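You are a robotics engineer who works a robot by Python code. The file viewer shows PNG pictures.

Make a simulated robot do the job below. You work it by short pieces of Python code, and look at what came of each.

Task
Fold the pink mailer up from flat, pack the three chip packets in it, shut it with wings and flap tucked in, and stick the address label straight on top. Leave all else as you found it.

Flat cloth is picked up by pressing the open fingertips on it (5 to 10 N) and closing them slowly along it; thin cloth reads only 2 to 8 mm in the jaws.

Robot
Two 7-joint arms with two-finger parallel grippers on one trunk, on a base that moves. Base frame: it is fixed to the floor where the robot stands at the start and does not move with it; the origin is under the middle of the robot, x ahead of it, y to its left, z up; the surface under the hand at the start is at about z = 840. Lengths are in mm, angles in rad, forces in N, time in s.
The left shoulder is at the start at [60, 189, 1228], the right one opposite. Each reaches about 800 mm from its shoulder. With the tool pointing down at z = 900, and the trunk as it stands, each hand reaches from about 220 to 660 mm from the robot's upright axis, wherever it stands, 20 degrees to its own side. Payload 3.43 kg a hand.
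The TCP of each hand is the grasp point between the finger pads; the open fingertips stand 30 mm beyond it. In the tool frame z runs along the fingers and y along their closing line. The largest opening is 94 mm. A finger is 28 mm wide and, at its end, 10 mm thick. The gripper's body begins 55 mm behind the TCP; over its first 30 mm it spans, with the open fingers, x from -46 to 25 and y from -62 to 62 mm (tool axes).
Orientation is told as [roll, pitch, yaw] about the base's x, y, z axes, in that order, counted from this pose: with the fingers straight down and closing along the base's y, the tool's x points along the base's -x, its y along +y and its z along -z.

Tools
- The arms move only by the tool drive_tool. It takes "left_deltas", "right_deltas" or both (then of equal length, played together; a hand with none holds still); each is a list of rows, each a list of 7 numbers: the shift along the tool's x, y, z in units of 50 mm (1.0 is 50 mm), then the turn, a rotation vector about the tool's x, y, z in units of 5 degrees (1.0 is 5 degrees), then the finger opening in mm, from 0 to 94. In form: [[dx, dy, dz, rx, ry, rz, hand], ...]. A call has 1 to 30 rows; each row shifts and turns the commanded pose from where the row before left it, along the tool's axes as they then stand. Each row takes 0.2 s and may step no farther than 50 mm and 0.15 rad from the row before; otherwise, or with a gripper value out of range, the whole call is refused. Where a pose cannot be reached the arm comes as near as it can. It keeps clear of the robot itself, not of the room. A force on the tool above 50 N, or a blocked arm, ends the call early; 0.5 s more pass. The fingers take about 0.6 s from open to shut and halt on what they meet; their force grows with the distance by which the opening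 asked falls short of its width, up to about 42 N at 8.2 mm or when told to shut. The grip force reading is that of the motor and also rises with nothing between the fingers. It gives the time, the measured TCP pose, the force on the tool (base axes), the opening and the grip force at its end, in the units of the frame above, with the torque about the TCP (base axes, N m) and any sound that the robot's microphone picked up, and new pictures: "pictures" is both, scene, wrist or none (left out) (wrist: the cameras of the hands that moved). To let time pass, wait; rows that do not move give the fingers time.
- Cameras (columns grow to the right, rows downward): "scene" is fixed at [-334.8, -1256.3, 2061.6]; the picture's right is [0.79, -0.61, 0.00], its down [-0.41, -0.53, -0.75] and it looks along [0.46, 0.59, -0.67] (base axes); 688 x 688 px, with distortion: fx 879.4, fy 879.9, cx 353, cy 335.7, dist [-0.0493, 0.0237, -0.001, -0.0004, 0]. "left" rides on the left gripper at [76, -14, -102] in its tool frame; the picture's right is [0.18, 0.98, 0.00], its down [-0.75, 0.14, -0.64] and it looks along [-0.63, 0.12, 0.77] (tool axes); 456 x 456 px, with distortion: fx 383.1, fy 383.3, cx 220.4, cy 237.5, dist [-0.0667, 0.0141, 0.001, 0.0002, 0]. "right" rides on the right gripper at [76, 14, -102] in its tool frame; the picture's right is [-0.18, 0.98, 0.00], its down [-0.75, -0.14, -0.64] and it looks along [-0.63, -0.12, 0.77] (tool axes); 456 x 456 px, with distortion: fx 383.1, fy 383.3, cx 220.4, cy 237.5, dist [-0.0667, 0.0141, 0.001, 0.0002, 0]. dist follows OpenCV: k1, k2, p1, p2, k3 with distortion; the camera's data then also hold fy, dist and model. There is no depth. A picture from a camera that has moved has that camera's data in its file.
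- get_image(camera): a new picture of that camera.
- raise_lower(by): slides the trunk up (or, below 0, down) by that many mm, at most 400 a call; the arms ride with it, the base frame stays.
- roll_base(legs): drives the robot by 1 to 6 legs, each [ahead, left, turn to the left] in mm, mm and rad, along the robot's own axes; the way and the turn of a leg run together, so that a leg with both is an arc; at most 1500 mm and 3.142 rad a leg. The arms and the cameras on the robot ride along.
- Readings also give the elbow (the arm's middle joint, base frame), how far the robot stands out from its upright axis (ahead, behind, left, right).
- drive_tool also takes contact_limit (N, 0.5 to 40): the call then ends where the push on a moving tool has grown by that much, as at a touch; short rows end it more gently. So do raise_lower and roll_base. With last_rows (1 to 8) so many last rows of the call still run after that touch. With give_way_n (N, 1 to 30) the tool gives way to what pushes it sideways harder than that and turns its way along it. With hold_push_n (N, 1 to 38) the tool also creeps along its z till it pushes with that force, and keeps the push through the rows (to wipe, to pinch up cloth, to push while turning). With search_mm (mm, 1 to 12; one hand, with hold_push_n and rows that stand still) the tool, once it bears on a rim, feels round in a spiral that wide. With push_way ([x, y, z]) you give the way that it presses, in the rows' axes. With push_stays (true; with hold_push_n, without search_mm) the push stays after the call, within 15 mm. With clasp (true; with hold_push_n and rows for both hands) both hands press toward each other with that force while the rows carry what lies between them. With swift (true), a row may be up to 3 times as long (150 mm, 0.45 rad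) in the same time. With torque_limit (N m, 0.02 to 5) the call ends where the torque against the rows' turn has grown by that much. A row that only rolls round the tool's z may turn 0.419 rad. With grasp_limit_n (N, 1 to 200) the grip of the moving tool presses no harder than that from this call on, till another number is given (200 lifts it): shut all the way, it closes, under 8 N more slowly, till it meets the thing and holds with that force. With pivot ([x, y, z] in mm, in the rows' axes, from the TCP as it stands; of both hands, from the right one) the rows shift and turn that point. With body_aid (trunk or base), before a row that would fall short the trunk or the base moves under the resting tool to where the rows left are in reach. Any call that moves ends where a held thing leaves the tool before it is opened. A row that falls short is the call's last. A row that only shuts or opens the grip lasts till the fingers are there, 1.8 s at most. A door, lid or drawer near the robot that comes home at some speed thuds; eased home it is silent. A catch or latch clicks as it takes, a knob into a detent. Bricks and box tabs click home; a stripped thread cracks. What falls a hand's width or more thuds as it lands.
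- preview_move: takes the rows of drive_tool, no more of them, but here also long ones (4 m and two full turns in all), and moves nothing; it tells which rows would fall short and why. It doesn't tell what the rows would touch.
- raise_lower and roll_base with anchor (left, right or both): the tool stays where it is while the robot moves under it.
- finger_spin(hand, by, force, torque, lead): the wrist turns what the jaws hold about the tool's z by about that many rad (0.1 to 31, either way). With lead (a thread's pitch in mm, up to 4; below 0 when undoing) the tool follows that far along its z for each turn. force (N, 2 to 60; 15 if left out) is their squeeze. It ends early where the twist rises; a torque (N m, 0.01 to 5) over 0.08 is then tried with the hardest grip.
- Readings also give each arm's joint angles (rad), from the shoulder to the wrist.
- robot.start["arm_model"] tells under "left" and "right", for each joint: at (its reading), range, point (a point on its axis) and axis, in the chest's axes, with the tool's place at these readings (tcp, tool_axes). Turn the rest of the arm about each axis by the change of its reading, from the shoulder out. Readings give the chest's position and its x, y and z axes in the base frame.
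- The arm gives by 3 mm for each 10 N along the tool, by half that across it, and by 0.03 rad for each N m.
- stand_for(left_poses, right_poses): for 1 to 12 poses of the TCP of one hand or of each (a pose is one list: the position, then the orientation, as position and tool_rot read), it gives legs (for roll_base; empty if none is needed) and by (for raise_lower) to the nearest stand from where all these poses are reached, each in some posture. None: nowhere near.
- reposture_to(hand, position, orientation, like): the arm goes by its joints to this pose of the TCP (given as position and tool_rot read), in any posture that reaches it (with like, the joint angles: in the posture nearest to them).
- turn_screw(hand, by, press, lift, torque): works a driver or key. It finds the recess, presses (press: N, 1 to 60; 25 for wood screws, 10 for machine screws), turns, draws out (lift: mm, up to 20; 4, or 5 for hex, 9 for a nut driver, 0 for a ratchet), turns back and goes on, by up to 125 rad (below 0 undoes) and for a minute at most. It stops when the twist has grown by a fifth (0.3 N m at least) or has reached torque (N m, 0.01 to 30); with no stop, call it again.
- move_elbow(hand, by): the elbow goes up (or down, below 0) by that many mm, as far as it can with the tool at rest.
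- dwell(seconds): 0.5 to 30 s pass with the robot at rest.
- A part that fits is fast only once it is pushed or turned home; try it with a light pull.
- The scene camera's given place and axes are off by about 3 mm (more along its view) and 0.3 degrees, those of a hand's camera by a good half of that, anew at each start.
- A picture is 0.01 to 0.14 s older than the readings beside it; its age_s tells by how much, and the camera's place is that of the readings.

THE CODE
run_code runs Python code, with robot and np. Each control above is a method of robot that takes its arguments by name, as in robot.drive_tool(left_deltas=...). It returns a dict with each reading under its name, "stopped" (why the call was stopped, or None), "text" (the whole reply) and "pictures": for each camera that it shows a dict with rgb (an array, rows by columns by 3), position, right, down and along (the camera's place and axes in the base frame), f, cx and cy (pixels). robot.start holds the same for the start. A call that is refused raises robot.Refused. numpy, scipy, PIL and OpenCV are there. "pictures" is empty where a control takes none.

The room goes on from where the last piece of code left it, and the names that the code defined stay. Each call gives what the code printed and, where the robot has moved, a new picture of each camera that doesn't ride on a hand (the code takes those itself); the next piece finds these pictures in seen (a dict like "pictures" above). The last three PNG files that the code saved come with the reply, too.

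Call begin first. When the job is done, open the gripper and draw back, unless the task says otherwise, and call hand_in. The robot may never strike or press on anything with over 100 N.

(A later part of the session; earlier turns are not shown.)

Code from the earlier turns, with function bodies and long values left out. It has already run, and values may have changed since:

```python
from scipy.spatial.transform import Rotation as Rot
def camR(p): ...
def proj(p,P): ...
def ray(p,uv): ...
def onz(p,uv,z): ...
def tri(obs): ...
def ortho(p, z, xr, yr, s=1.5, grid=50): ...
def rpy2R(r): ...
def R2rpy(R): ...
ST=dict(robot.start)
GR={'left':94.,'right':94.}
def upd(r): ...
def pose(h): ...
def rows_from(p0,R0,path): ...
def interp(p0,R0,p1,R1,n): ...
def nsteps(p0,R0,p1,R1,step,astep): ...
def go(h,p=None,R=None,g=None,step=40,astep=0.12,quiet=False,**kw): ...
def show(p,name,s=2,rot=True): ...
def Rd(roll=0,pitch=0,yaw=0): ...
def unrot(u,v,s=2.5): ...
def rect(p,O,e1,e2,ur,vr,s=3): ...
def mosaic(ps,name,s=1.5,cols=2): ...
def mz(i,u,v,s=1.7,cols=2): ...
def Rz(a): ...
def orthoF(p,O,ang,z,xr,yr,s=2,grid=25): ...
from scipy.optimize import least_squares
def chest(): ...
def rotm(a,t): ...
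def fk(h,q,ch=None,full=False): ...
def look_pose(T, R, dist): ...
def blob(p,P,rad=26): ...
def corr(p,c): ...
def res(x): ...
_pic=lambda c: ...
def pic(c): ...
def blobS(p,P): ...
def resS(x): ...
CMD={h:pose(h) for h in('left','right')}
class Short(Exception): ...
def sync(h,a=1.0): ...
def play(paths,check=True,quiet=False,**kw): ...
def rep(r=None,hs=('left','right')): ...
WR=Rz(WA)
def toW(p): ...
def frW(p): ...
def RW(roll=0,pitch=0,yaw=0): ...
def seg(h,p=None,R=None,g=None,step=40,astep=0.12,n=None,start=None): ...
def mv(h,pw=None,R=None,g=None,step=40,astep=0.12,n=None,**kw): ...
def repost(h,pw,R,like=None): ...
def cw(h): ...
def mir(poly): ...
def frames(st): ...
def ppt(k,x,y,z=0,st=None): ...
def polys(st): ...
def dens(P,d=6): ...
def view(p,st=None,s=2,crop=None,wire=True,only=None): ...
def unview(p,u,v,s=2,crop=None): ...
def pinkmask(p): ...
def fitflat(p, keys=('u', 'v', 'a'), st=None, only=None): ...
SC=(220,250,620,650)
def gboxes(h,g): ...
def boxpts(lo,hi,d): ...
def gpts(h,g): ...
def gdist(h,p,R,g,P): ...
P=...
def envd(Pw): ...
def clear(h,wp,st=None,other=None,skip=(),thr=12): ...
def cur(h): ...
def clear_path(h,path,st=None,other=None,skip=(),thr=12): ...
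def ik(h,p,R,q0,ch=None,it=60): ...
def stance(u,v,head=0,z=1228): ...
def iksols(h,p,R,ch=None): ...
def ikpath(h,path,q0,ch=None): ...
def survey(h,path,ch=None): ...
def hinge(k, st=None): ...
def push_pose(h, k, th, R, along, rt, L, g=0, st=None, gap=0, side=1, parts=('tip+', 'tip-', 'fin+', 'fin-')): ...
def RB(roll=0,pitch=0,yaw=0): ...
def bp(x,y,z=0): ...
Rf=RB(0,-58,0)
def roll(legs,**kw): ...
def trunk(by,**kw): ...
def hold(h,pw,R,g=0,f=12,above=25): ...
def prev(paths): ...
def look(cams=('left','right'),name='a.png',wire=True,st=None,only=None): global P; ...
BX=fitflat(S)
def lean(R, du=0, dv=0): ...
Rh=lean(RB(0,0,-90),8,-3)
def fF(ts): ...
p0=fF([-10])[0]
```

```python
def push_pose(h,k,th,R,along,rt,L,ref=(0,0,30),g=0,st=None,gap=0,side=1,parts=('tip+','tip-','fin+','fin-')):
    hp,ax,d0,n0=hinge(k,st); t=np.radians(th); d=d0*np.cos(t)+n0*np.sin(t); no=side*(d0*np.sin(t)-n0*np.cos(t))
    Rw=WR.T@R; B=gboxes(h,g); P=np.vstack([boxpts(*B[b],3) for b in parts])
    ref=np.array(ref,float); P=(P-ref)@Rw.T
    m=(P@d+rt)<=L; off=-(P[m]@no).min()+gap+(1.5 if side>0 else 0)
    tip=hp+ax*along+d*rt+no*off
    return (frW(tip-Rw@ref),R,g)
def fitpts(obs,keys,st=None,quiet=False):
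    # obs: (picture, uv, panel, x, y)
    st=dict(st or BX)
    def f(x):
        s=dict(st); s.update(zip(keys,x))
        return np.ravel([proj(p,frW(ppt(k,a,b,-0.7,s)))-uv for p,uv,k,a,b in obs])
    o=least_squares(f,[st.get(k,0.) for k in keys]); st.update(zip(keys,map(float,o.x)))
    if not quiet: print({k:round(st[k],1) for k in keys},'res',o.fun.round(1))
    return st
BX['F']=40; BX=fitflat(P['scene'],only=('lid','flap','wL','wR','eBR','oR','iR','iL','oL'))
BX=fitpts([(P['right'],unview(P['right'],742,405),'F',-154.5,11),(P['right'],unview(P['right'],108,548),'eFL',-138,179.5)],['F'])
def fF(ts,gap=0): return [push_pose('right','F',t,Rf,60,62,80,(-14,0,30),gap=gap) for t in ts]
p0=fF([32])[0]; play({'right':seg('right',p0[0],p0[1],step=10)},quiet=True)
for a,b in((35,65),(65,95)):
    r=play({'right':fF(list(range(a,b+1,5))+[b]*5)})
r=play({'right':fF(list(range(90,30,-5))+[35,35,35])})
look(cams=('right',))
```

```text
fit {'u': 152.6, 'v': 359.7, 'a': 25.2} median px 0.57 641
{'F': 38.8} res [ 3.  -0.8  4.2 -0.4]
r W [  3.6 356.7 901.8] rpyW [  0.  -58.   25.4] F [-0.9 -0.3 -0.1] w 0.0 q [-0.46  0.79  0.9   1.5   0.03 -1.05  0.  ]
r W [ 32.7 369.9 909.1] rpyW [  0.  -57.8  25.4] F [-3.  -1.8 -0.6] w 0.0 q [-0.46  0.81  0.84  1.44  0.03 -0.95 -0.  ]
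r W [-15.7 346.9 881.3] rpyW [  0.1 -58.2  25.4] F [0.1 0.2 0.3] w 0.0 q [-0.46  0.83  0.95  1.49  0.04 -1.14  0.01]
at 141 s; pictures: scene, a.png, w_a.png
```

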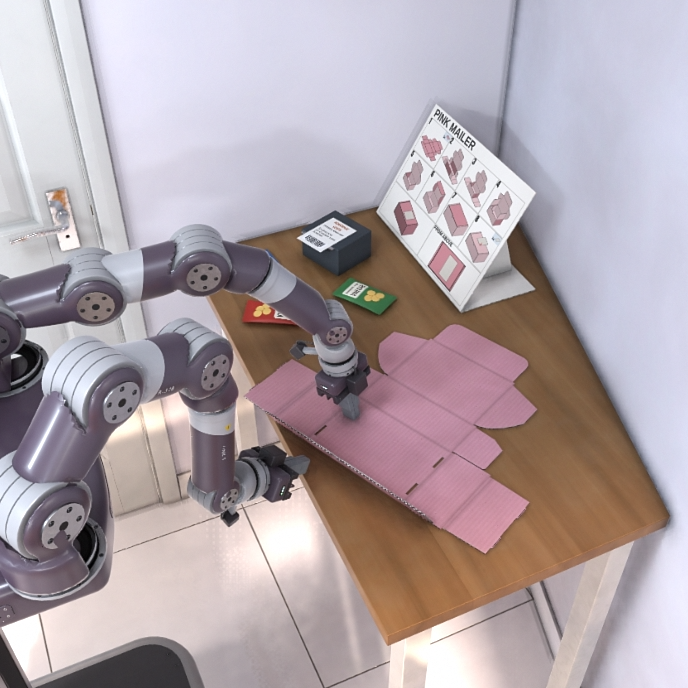

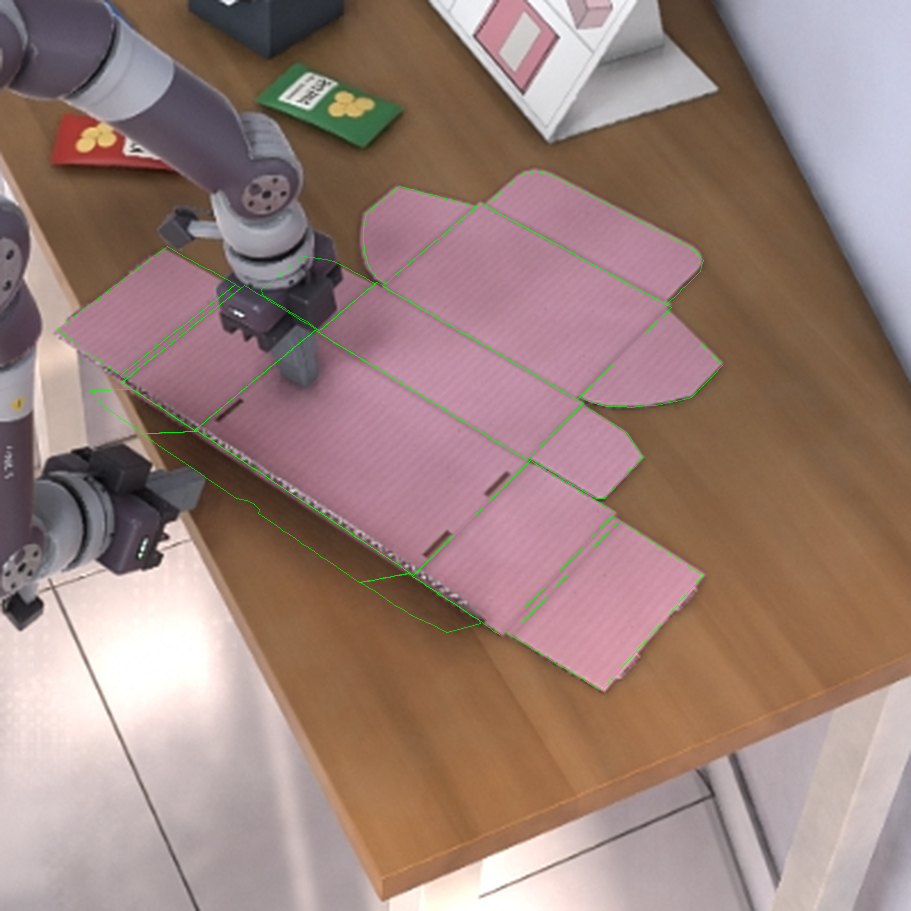

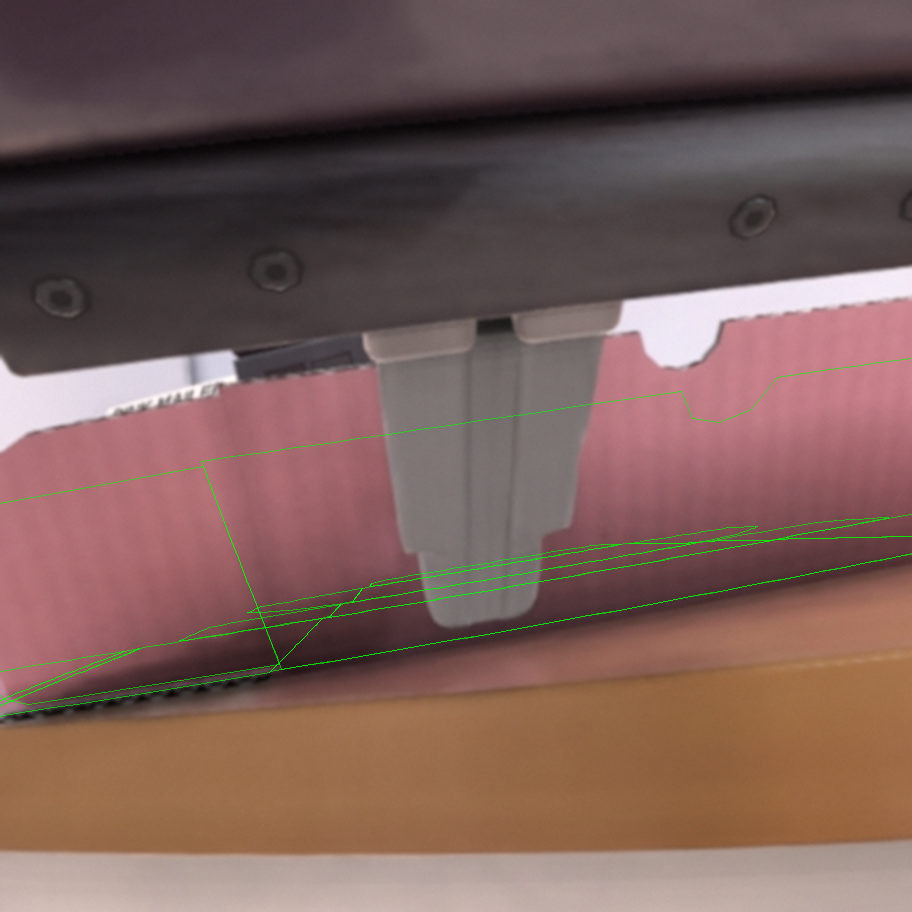

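```python
print(fitpts([(P['right'],unview(P['right'],640,331),'F',-154.5,11),(P['right'],unview(P['right'],722,320),'F',-154.5,-11)],['F'])['F'])
def fF(ts,gap=0): return [push_pose('right','F',t,Rf,60,62,80,(-14,0,30),gap=gap) for t in ts]
ts=list(range(55,126,5))
print(clear_path('right',fF(ts+[140]),[dict(BX,F=t) for t in ts+[140]],cur('left')), clear('left',cur('left'),dict(BX,F=140),thr=30))
r=play({'right':fF([45]+ts+[125]*5)}); rep(None,('left',))
r=play({'right':fF(list(range(120,60,-5))+[60,60,60])})
BX['F']=90
look(cams=('right',))
```

```text
{'F': 58.9} res [ 2.3 -2.   0.4 -1.8]
58.883918038373814
{'F': (1.6, 13, 'tip-')} {'base': (-0.8, 'tip-'), 'F': (17.2, 'fin-'), 'eFL': (18.5, 'fin-'), 'oL': (11.4, 'tip+'), 'table': 0.6}
r W [ 59.1 381.7 899.7] rpyW [  0.1 -57.8  25.5] F [-4.5 -2.2 -0.5] w 0.0 q [-0.45  0.89  0.78  1.33  0.03 -0.87 -0.01]
l W [135.1 449.5 874.5] rpyW [  6.5  -6.2 -64.8] F [ 2.6  1.9 10.8] w 0.0 q [-0.14  1.45 -0.18  1.14  0.06  0.58 -1.04]
r W [  0.4 355.2 898.6] rpyW [  0.  -58.   25.4] F [-0.4  0.4 -0.5] w 0.0 q [-0.46  0.79  0.92  1.49  0.03 -1.06  0.  ]
at 149 s; pictures: scene, a.png, w_a.png
```

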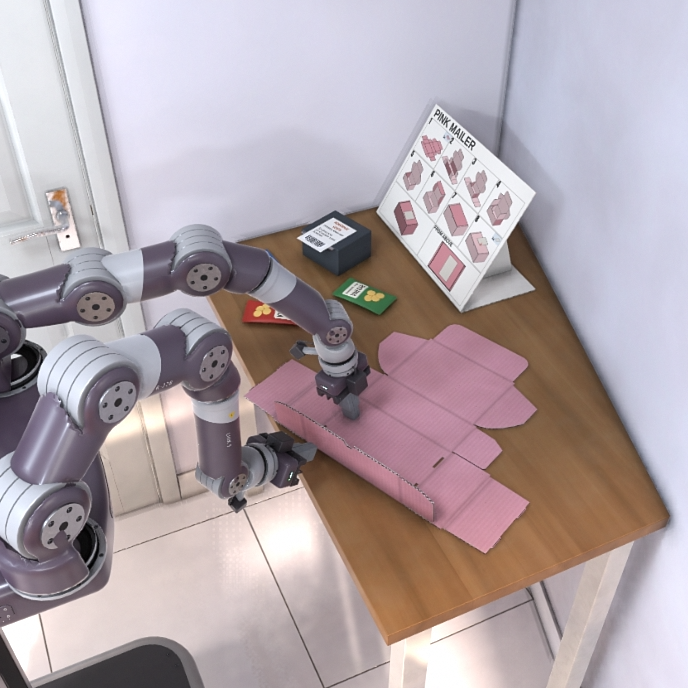

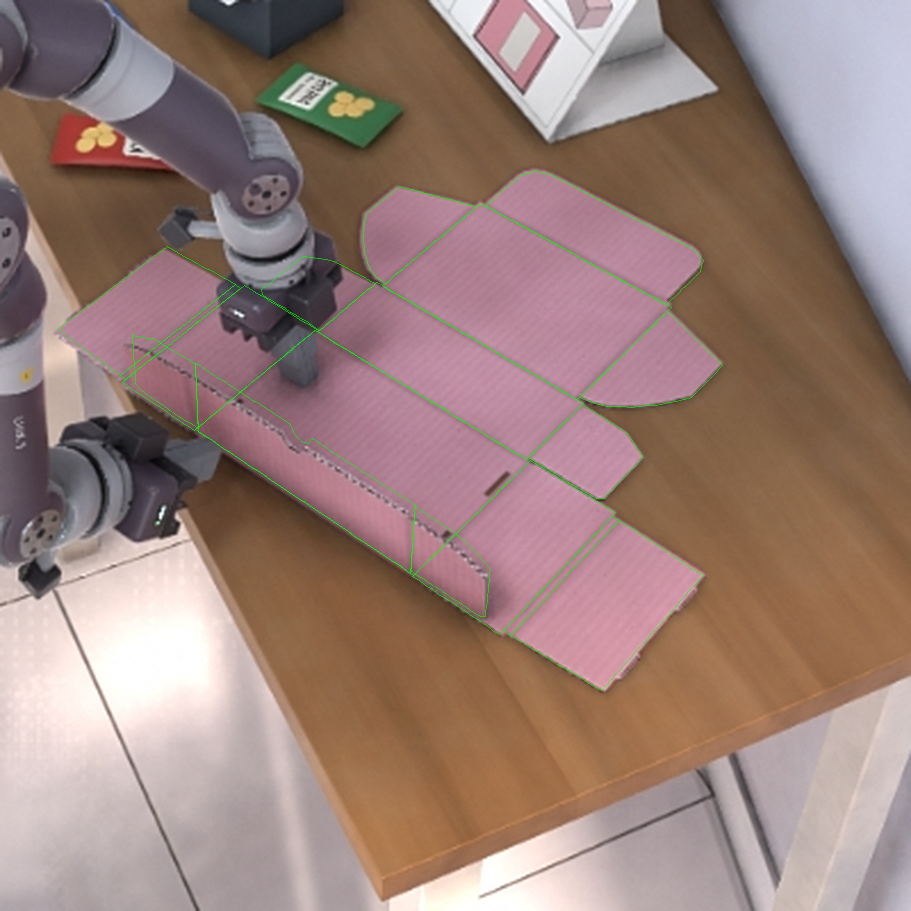

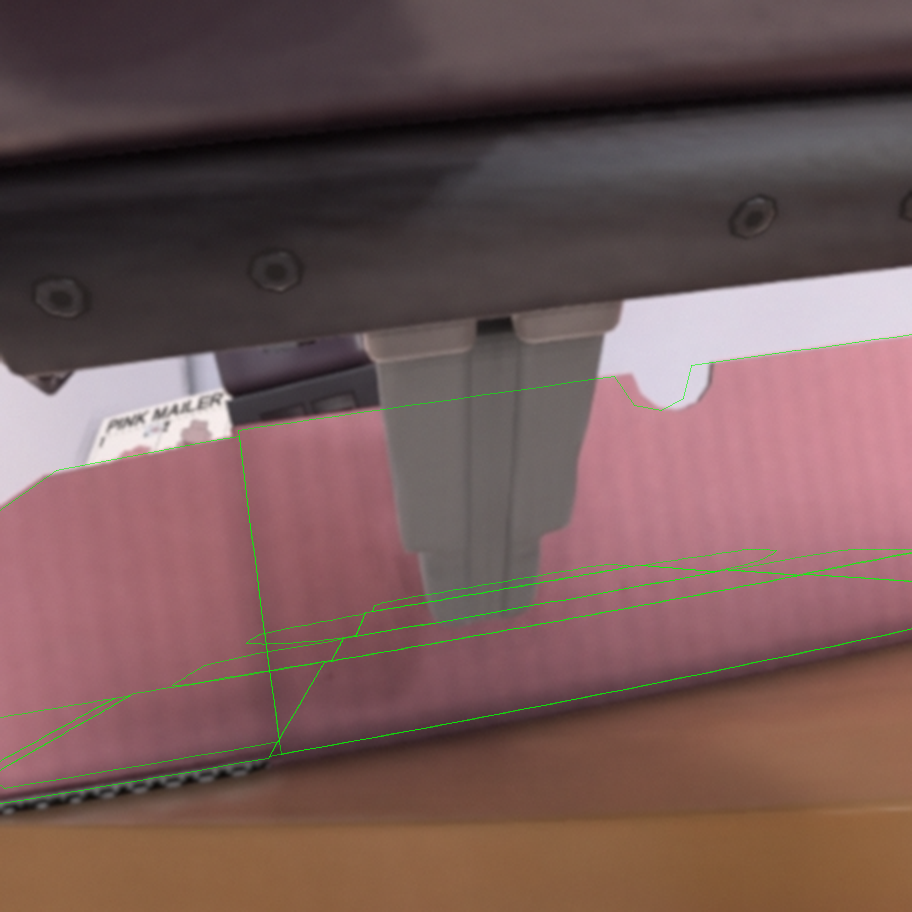

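```python
def sv(u,v): return unview(P['scene'],u,v,2.28,SC)
print(fitpts([(P['right'],unview(P['right'],632,374),'F',-154.5,11),(P['right'],unview(P['right'],712,363),'F',-154.5,-11),(P['scene'],sv(126,346),'eFL',-138,179.5)],['F'])['F'])
ts=list(range(75,136,5))
r=play({'right':fF([68]+ts+[135]*5)}); rep(None,('left',))
r=play({'right':fF(list(range(130,65,-5))+[65,65,65])})
mv('right',cw('right')+Rz(BX['a'])@[-25,0,15],quiet=True)
robot.dwell(seconds=5)
look(cams=('right',))
```

```text
{'F': 81.1} res [ 1.2  2.3 -0.   2.5 -1.3 -1. ]
81.09423139491393
r W [ 63.1 383.5 896.7] rpyW [ -0.2 -58.   25.4] F [-2.9 -3.3  5.5] w 0.0 q [-0.45  0.91  0.77  1.31  0.03 -0.86 -0.01]
l W [135.  449.5 874.5] rpyW [  6.6  -6.2 -64.9] F [ 3.3  1.9 13. ] w 0.0 q [-0.14  1.45 -0.18  1.14  0.05  0.58 -1.04]
r W [  5.8 355.5 902. ] rpyW [  0.1 -58.   25.5] F [0.  0.4 0.2] w 0.0 q [-0.46  0.78  0.91  1.49  0.03 -1.05  0.  ]
at 162 s; pictures: scene, a.png, w_a.png
```

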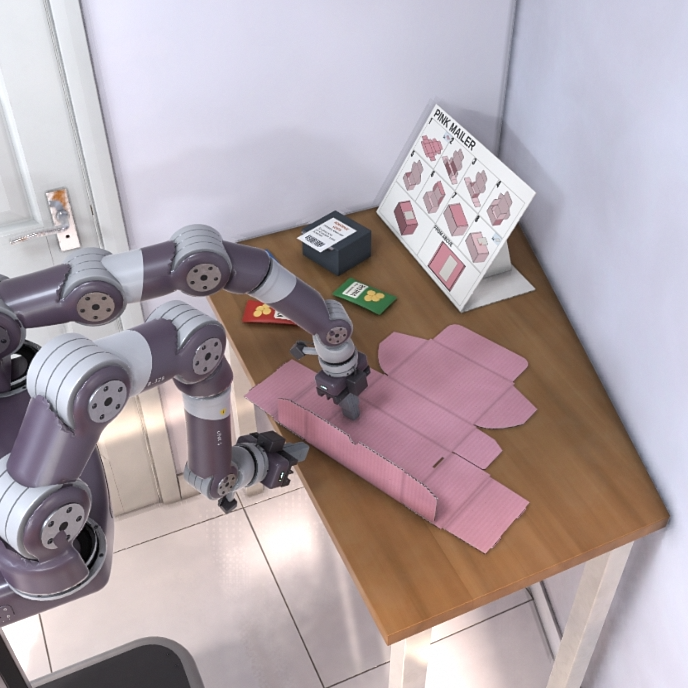

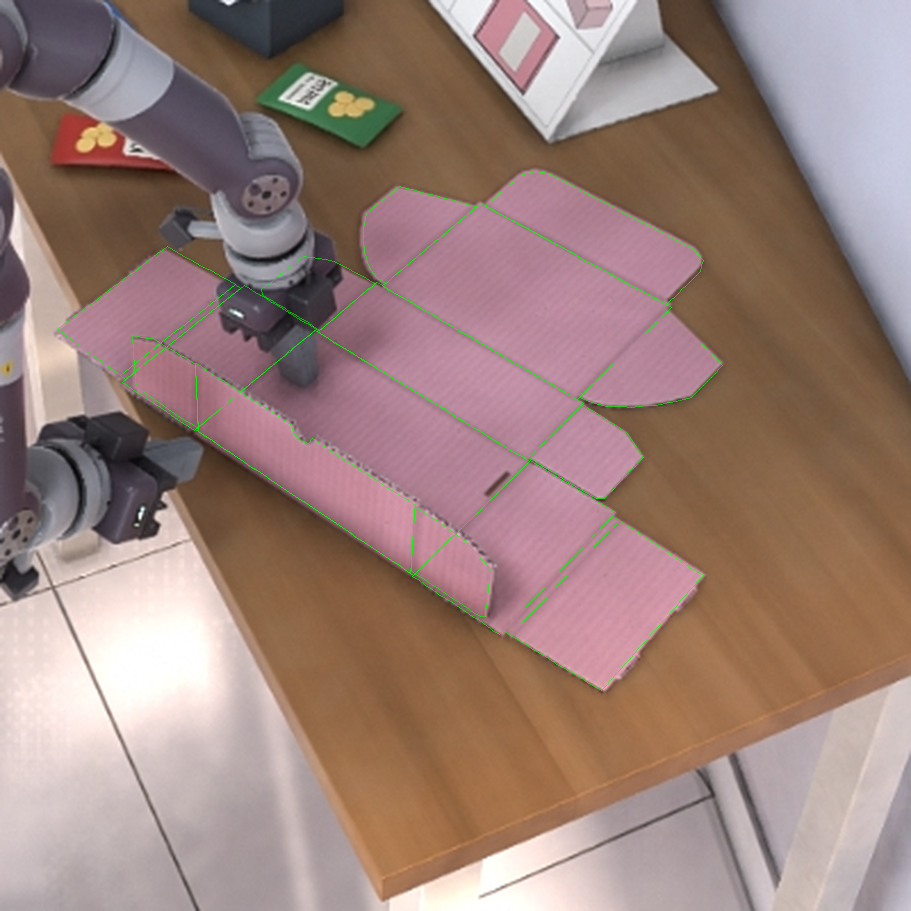

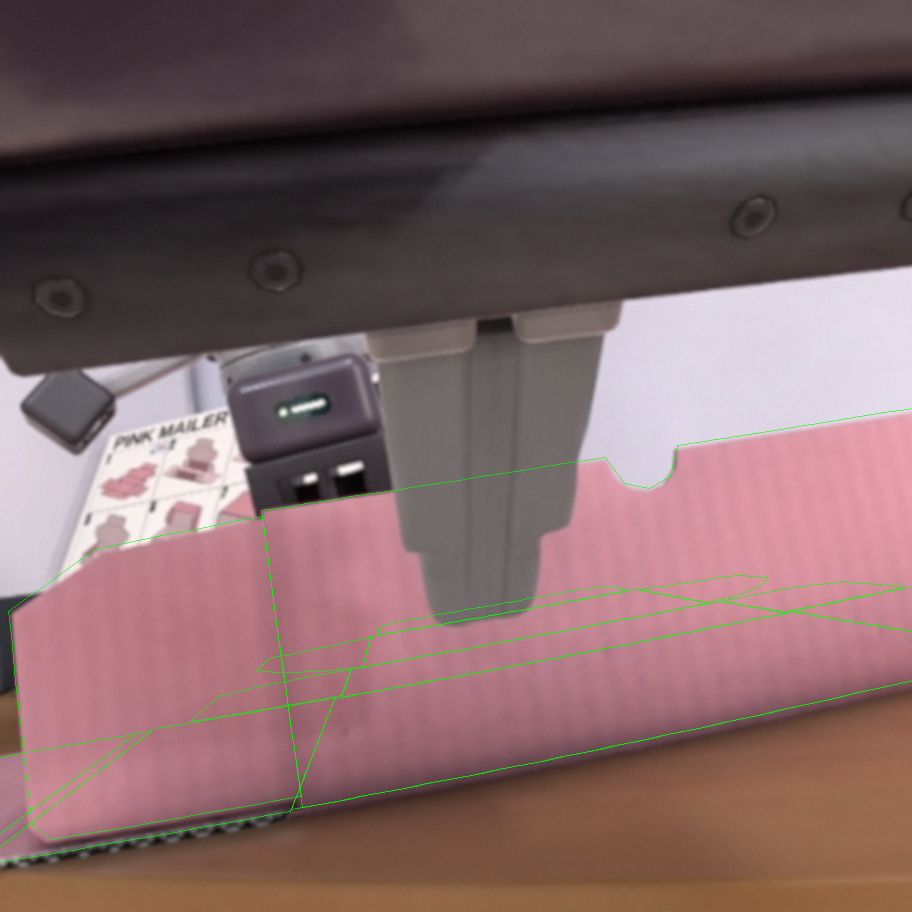

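```python
BX['F']=90
mv('right',[-10,120,1000],quiet=True)
mv('left',cw('left')+[0,0,8],quiet=True); mv('left',cw('left')+[-10,0,100],quiet=True)
roll([[40,0,0]])
mv('left',bp(-74.5,0,135),RB(0,0,0),quiet=True)
mv('left',bp(-74.5,0,135),RB(0,0,90),g=40)
look(cams=('left',))
```

```text
robot W [-431.14  338.74] head 1.1 None
l W [ 84.8 328.6 977.3] rpyW [  0.2   0.  115.3] F [ 0.4 -0.4 -0.5] w 39.9 q [-0.42  1.07 -0.07  1.39  0.    0.75  2.42]
at 175 s; pictures: scene, a.png, w_a.png
```

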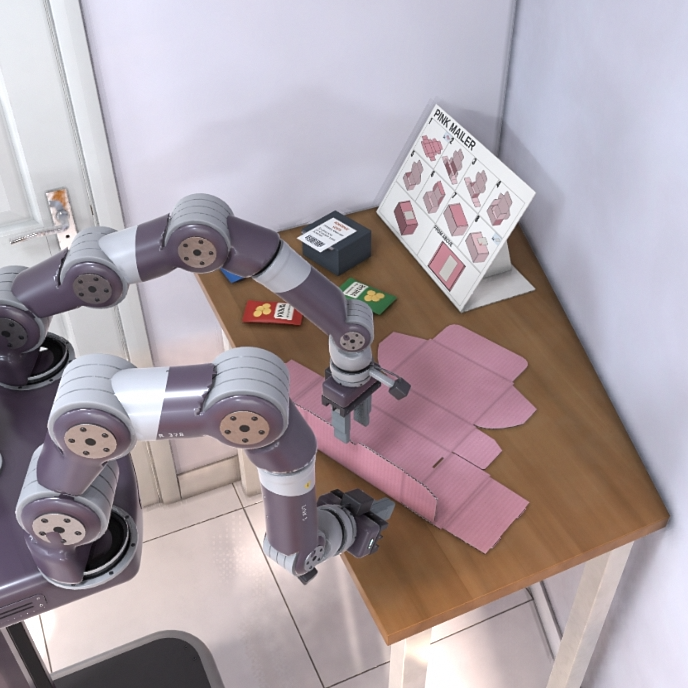

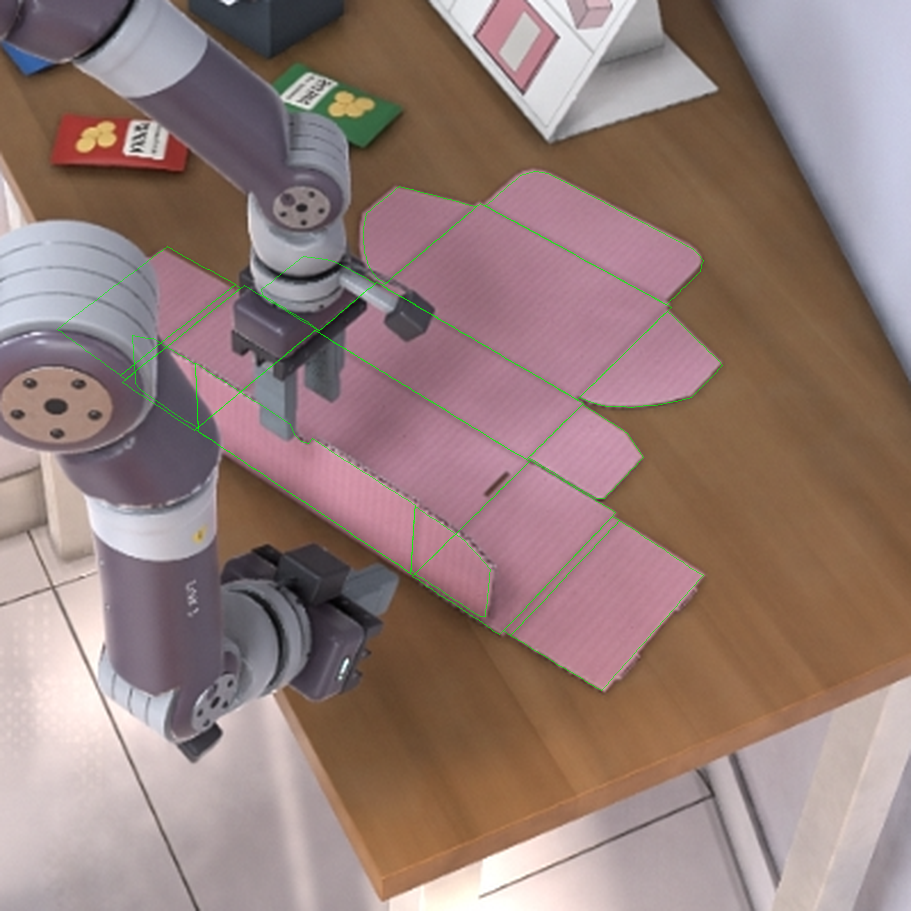

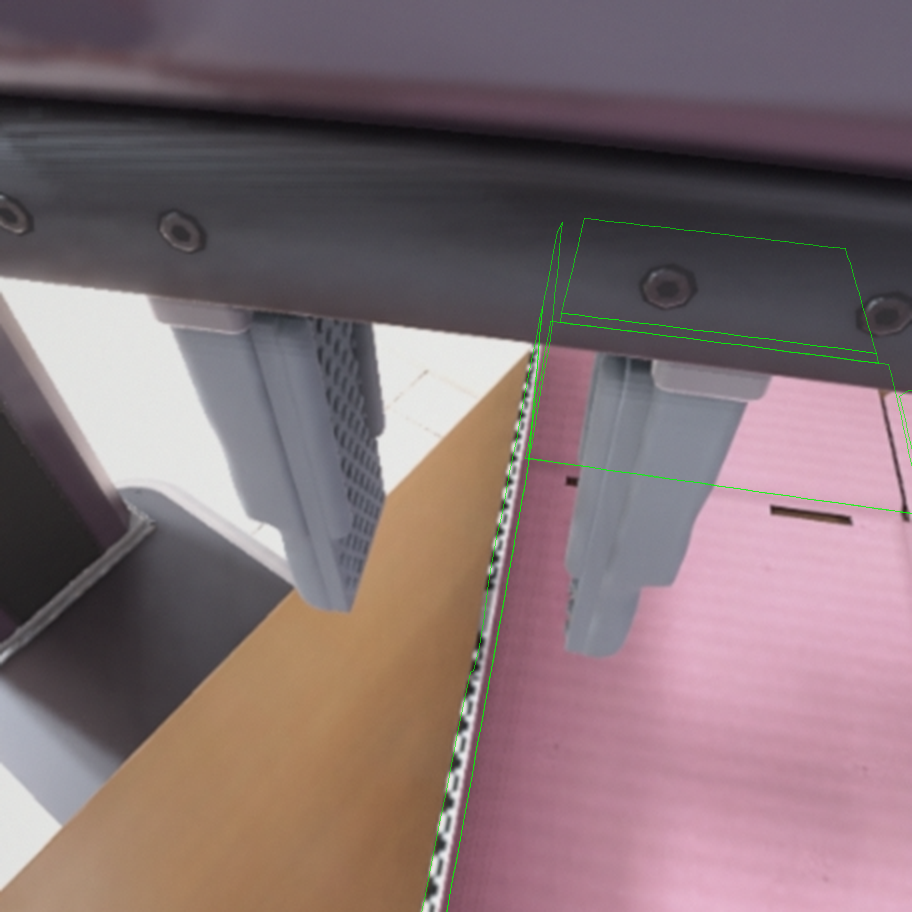

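```python
mv('left',bp(-74.5,0,55),step=20,quiet=True)
r=mv('left',g=0,n=5); print(ST['left_width'],ST['left_grip_force'])
def carry(h,goal,step=12,astep=3,dz=0):
    # slide the blank, held by hand h, to the pose goal=(u,v,a)
    p,R=CMD[h]; pw=toW(p); s0=np.array([BX['u'],BX['v'],BX['a']]); s1=np.array(goal,float)
    loc=Rz(-s0[2])@(pw-[s0[0],s0[1],0]); n=int(max(np.linalg.norm((s1-s0)[:2])/step,abs(s1[2]-s0[2])/astep,1))+1
    path=[]
    for i in range(1,n+1):
        s=s0+(s1-s0)*i/n; path.append((frW(Rz(s[2])@loc+[s[0],s[1],dz*i/n]),Rz(s[2]-s0[2])@R,GR[h]))
    r=play({h:path+[path[-1]]*2}); BX.update(u=s1[0],v=s1[1],a=s1[2]); return r
carry('left',(120,345,-30),dz=0.5)
look(cams=('left',))
```

```text
l W [ 85.8 326.6 898.2] rpyW [  0.2  -0.2 115.3] F [0.4 0.3 0. ] w 6.9 q [-0.43  1.24 -0.03  1.27 -0.    0.66  2.42]
6.9 41.6
l W [ 54.5 381.6 897. ] rpyW [-0.2 -0.1 60. ] F [-0.1 -0.8 -0.1] w 6.9 q [-0.34  1.08  0.08  1.51 -0.    0.47  1.38]
at 182 s; pictures: scene, a.png, w_a.png
```

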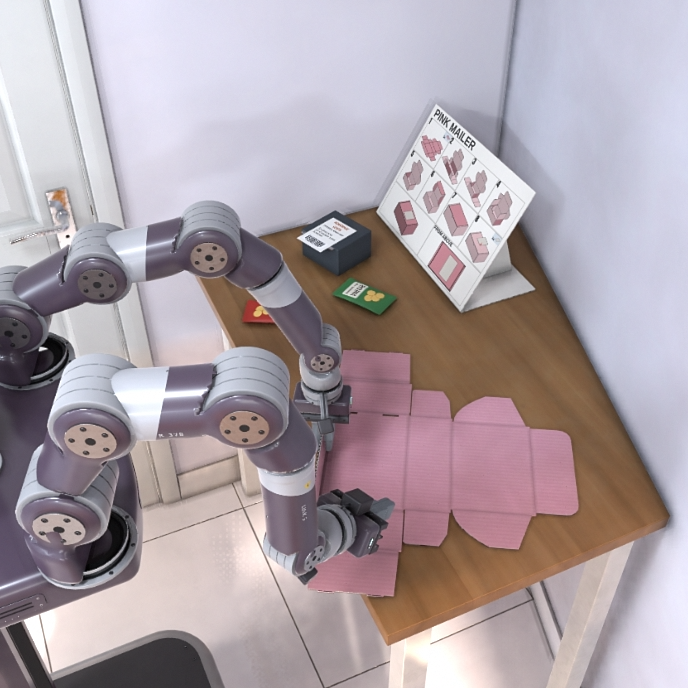

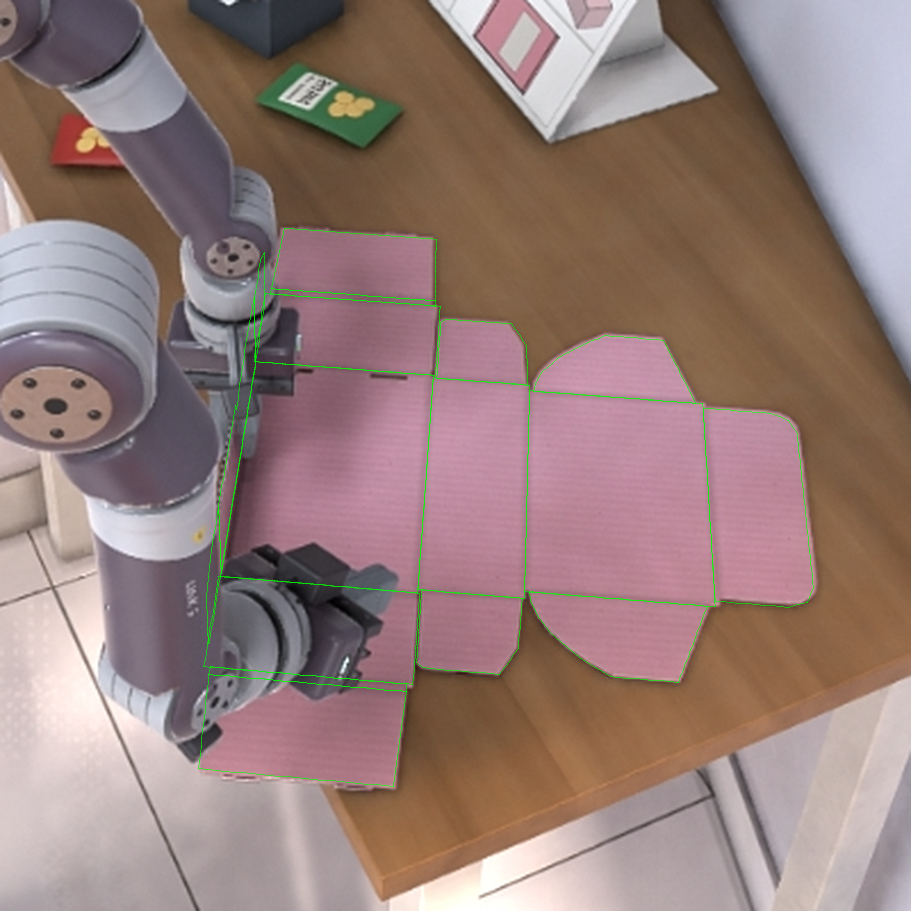

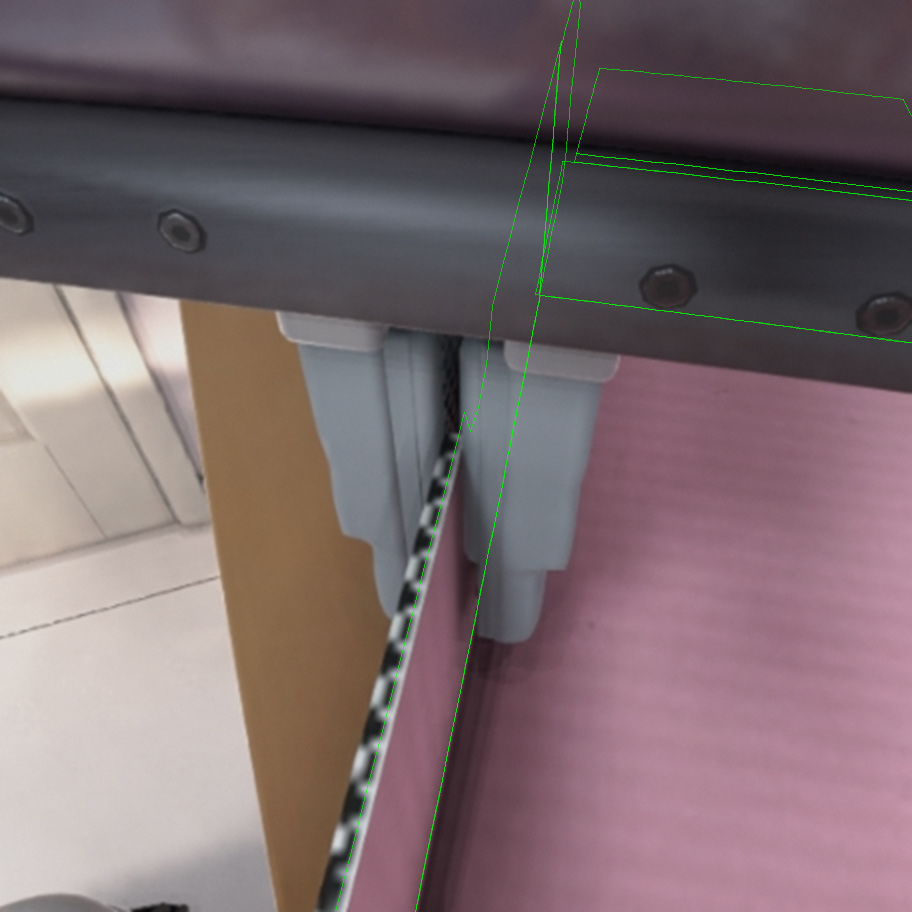

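```python
carry('left',(82,335,-90),dz=0)
mv('left',g=30,n=4,quiet=True); mv('left',cw('left')+[0,0,85],quiet=True)
S=pic('scene'); BX=fitflat(S,only=('lid','flap','wL','wR','eBR','eBL','oR','iR','iL','oL'))
def Rback(t):
    # tool along the blank's +y, rolled with the wall, tip tilted 10 deg toward the wall
    R0=RB(0,0,0)@np.eye(3)
    ex,ey,ez=(WR@Rz(BX['a'])).T
    th=np.radians(t); nin=-np.sin(th)*ex+np.cos(th)*ez
    tz=ey*np.cos(np.radians(9))+nin*np.sin(np.radians(9)); tx=-(nin-tz*(nin@tz)); tx/=np.linalg.norm(tx)
    return np.c_[tx,np.cross(tz,tx),tz]
def fB(ts,gap=0): return [push_pose('right','B',t,Rback(t),96,62,80,(-14,0,30),gap=gap) for t in ts]
print(hinge('B'))
ts=list(range(-12,96,6)); pB=fB(ts)
holdB=(frW(bp(20,-20,30)),lean(RB(0,0,0),0,-10),0)
print(toW(pB[0][0]),toW(pB[-1][0]))
print(clear_path('right',pB,[dict(BX,B=max(t,0)) for t in ts],holdB))
print(clear('left',holdB,dict(BX,B=95),thr=40))
for s in (stance(-500,338,1),stance(-480,338,1,1180),stance(-480,300,1,1228)):
    print('stance'); survey('right',pB,s); survey('left',[holdB],s)
look(cams=('left',))
```

```text
l W [ 81.3 409.4 897.6] rpyW [0.2 0.1 0.3] F [-0.1  0.2 -1.2] w 6.9 q [-0.27  1.12  0.07  1.41 -0.01  0.54  0.26]
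fit {'u': 82.6, 'v': 336.2, 'a': -89.8} median px 0.64 436
(array([ 82.86, 261.71, 843.  ]), array([-1., -0.,  0.]), array([ 0., -1.,  0.]), array([0., 0., 1.]))
[-40.35 204.72 810.53] [-40.5  241.19 905.  ]
{'eBR': (2.8, 2, 'rail'), 'oR': (10.5, 0, 'rail'), 'table': (8.4, 5, ''), 'B': (1.7, 2, 'tip+'), 'lid': (8.2, 2, 'tip-'), 'wR': (11.8, 2, 'tip-'), 'sR': (10.4, 17, 'body'), 'iR': (10.4, 17, 'body')}
{'base': (-1.6, 'tip+'), 'F': (22.3, 'cam'), 'B': (18.8, 'box'), 'lid': (10.8, 'box'), 'flap': (29.9, 'wrist'), 'table': 0.0}
stance
  start [-0.28  1.7   0.98  0.58  0.33 -1.83  0.25] end [-0.27  1.04  1.27  1.06  0.13 -1.8  -1.54] err 0.0 min|q6| 1.80 margin 0.14 (j6)
  start [-0.35  1.4   0.08  0.86  0.24  0.77 -1.4 ] end [-0.35  1.4   0.08  0.86  0.24  0.77 -1.4 ] err 0.0 min|q6| 0.77 margin 0.19 (j6)
stance
  start [-0.31  1.41  1.22  0.71  0.38 -1.91  0.29] end [-0.3   0.83  1.31  1.31  0.16 -1.87 -1.52] err 0.0 min|q6| 1.87 margin 0.05 (j6)
  start [-0.37  1.17  0.14  1.08  0.25  0.71 -1.41] end [-0.37  1.17  0.14  1.08  0.25  0.71 -1.41] err 0.0 min|q6| 0.71 margin 0.25 (j6)
stance
  start [-0.49  1.7   0.96  0.61  0.55 -1.83  0.28] end [-0.48  1.05  1.25  1.09  0.35 -1.81 -1.48] err 0.0 min|q6| 1.81 margin 0.12 (j6)
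  start [-0.29  1.26  0.16  1.06  0.29  0.63 -1.52] end [-0.29  1.26  0.16  1.06  0.29  0.63 -1.52] err 0.0 min|q6| 0.63 margin 0.33 (j6)
  start [-0.29  1.27  0.14  1.07 -2.85 -0.63  1.62] end [-0.29  1.27  0.14  1.07 -2.85 -0.63  1.62] err 0.0 min|q6| 0.63 margin 0.01 (j5)
at 188 s; pictures: scene, a.png, w_a.png
```

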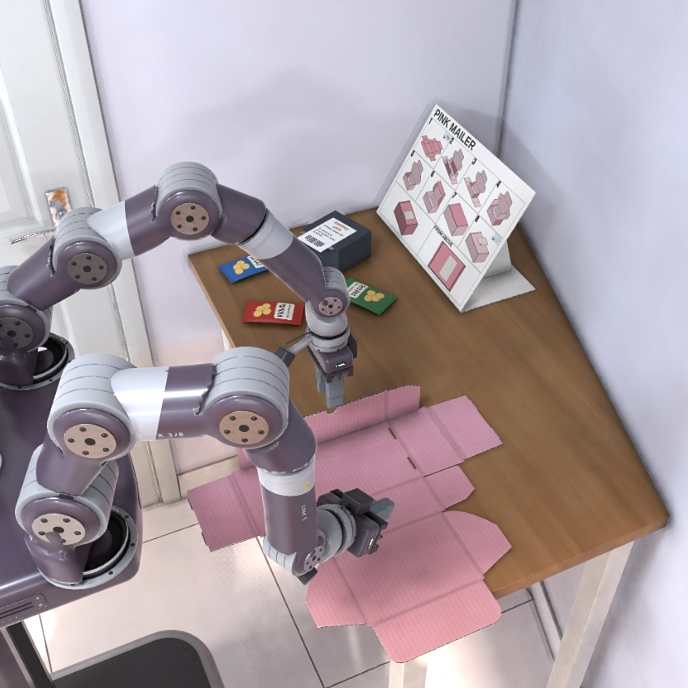

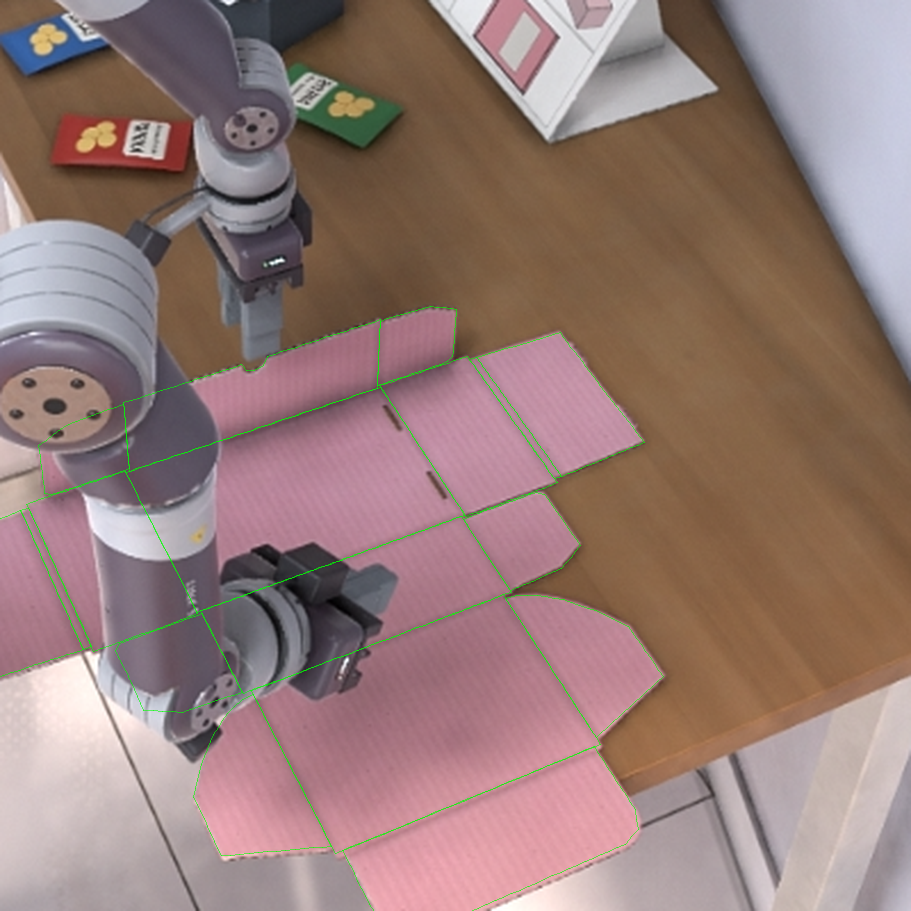

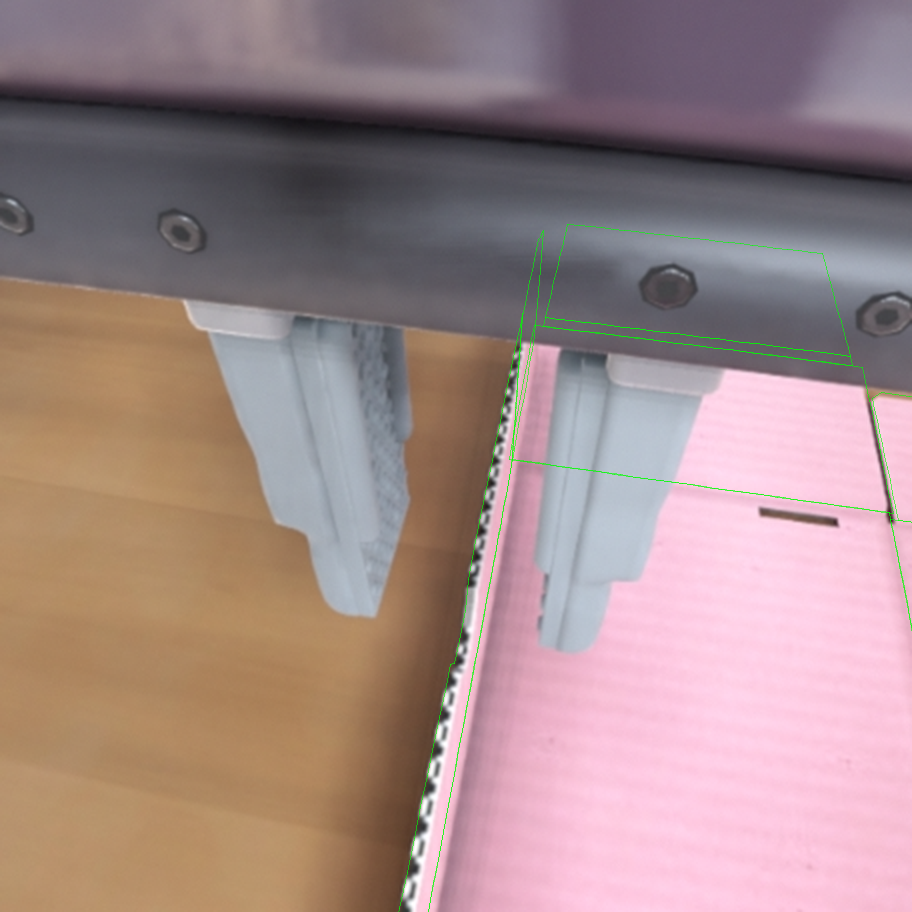

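```python
def sm(x,a,b): 
    x=np.clip((x-a)/(b-a),0,1); return x*x*(3-2*x)
def Rback(t):
    ex,ey,ez=(WR@Rz(BX['a'])).T
    th=np.radians(t); nin=-np.sin(th)*ex+np.cos(th)*ez; d=np.cos(th)*ex+np.sin(th)*ez
    s=sm(t,35,95); al=np.radians(9+26*s); be=np.radians(14*s)
    tz=ey*np.cos(al)+nin*np.sin(al)-d*np.sin(be); tz/=np.linalg.norm(tz); tx=-(nin-tz*(nin@tz)); tx/=np.linalg.norm(tx)
    return np.c_[tx,np.cross(tz,tx),tz]
def fB(ts,gap=0): return [push_pose('right','B',t,Rback(t),96-36*sm(t,50,95),62,80,(-14,0,30),gap=gap) for t in ts]
ts=list(range(-12,139,5)); pB=fB(ts)
RhB=lean(RW(0,0,0),4,-20)
holdB=(frW(bp(30,-55,3)-30*(WR.T@RhB)[:,2]),RhB,0)
print(clear_path('right',pB[:23],[dict(BX,B=max(t,0)) for t in ts],holdB))
print(clear_path('right',pB[23:],[dict(BX,B=max(t,0)) for t in ts[23:]]))
print(clear('left',holdB,dict(BX,B=98),thr=40))
Rs=RB(0,-45,0); stopB=push_pose('left','F',90,Rs,-40,24,80,(-14,0,30),g=94)
print(toW(stopB[0]),clear('left',stopB,dict(BX,B=138),pB[-1],thr=40))
s=stance(-490,310,1); survey('right',pB,s); survey('left',[holdB],s); survey('left',[stopB],s)
mv('left',[90,420,1000],quiet=True)
roll([[-60,-28,0]])
mv('right',[-30,-30,1000],RW(0,-80,-10))
prev({'right':[(frW([-62,-30,960]),Rback(-12),0),(frW([-62,-30,795]),Rback(-12),0),(frW([-62,200,795]),Rback(-12),0)]+pB[::2]})
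```

```text
{'eBR': (2.8, 2, 'rail'), 'oR': (10.5, 0, 'rail'), 'table': (8.4, 5, ''), 'B': (1.5, 14, 'tip+'), 'lid': (8.2, 3, 'tip-'), 'wR': (11.6, 13, 'tip-')}
{'B': (1.5, 0, 'tip+'), 'lid': (8.3, 0, 'tip-')}
{'base': (-0.7, 'tip+'), 'F': (18.3, 'body'), 'B': (24.2, 'rail'), 'lid': (12.4, 'rail'), 'eBR': (33.7, 'rail'), 'eFR': (26.1, 'body'), 'wR': (17.1, 'body'), 'table': 0.6}
[ 42.11 443.16 878.31] {'base': (18.0, 'tip+'), 'F': (1.5, 'tip+'), 'eFR': (12.6, 'tip-'), 'oR': (23.0, 'tip-'), 'table': 6.2}
  start [-0.43  1.7   0.96  0.6   0.48 -1.82  0.27] end [-0.42  0.79  0.82  1.54  0.19 -0.98 -2.24] err 0.0 min|q6| 0.98 margin 0.12 (j6)
  start [-0.27  1.14  0.25  1.28  0.82  0.44 -0.49] end [-0.27  1.14  0.25  1.28  0.82  0.44 -0.49] err 0.0 min|q6| 0.44 margin 0.52 (j6)
  start [-0.27  1.24  0.03  1.42 -2.28 -0.43  2.61] end [-0.27  1.24  0.03  1.42 -2.28 -0.43  2.61] err 0.0 min|q6| 0.43 margin 0.39 (j7)
  start [ 0.16  1.34  0.18  1.07 -2.17 -1.    0.65] end [ 0.16  1.34  0.18  1.07 -2.17 -1.    0.65] err 0.0 min|q6| 1.00 margin 0.64 (j3)
robot W [-493.26  307.05] head 1.3 None
r W [ -30.9  -29.  1000.9] rpyW [ -0.7 -80.   -9.6] F [-1.2  0.5  0.2] w 0.0 q [ 0.53  0.56  1.08  1.67 -0.33 -1.56 -0.06]
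every row is in reach
at 193 s; pictures: scene
```

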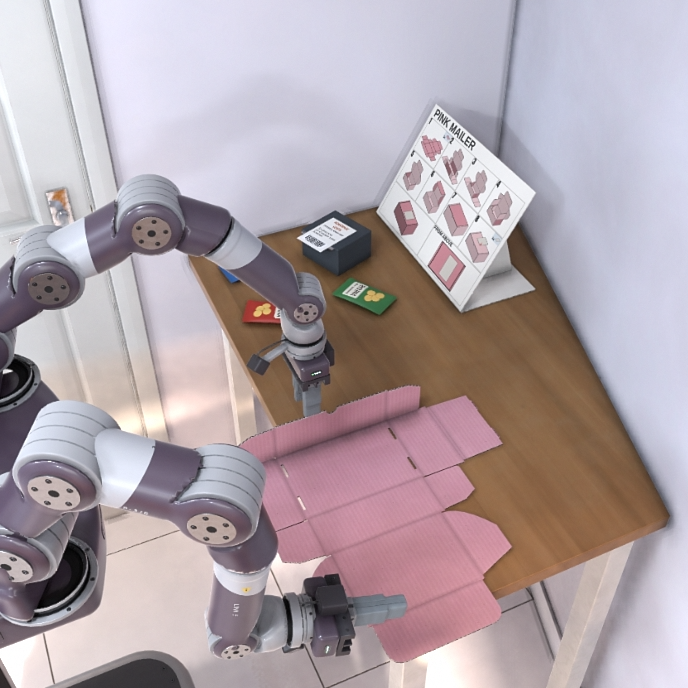

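```python
mv('left',toW(holdB[0])+[0,0,110],RhB,g=0,quiet=True)
hold('left',bp(30,-55,0),RhB,f=18)
mv('right',[-66,-30,960],Rback(-12),quiet=True)
mv('right',[-66,-30,785],quiet=True,step=25)
mv('right',[-62,200,790],step=20,contact_limit=6)
SC=(180,270,600,688)
look()
```

```text
l W [ 25.7 316.6 871.9] rpyW [-20.3  -4.    0.6] F [-3.4  1.7 16.7] w 0.1 q [-0.26  1.15  0.2   1.32  0.83  0.45 -0.51]
r W [-60.5 199.9 788.2] rpyW [ 127.   -75.3 -128. ] F [-0.3 -0.9  0.5] w 0.0 q [-0.46  1.87  0.88  0.5   0.52 -1.81  0.26]
at 213 s; pictures: scene, a.png, w_a.png
```

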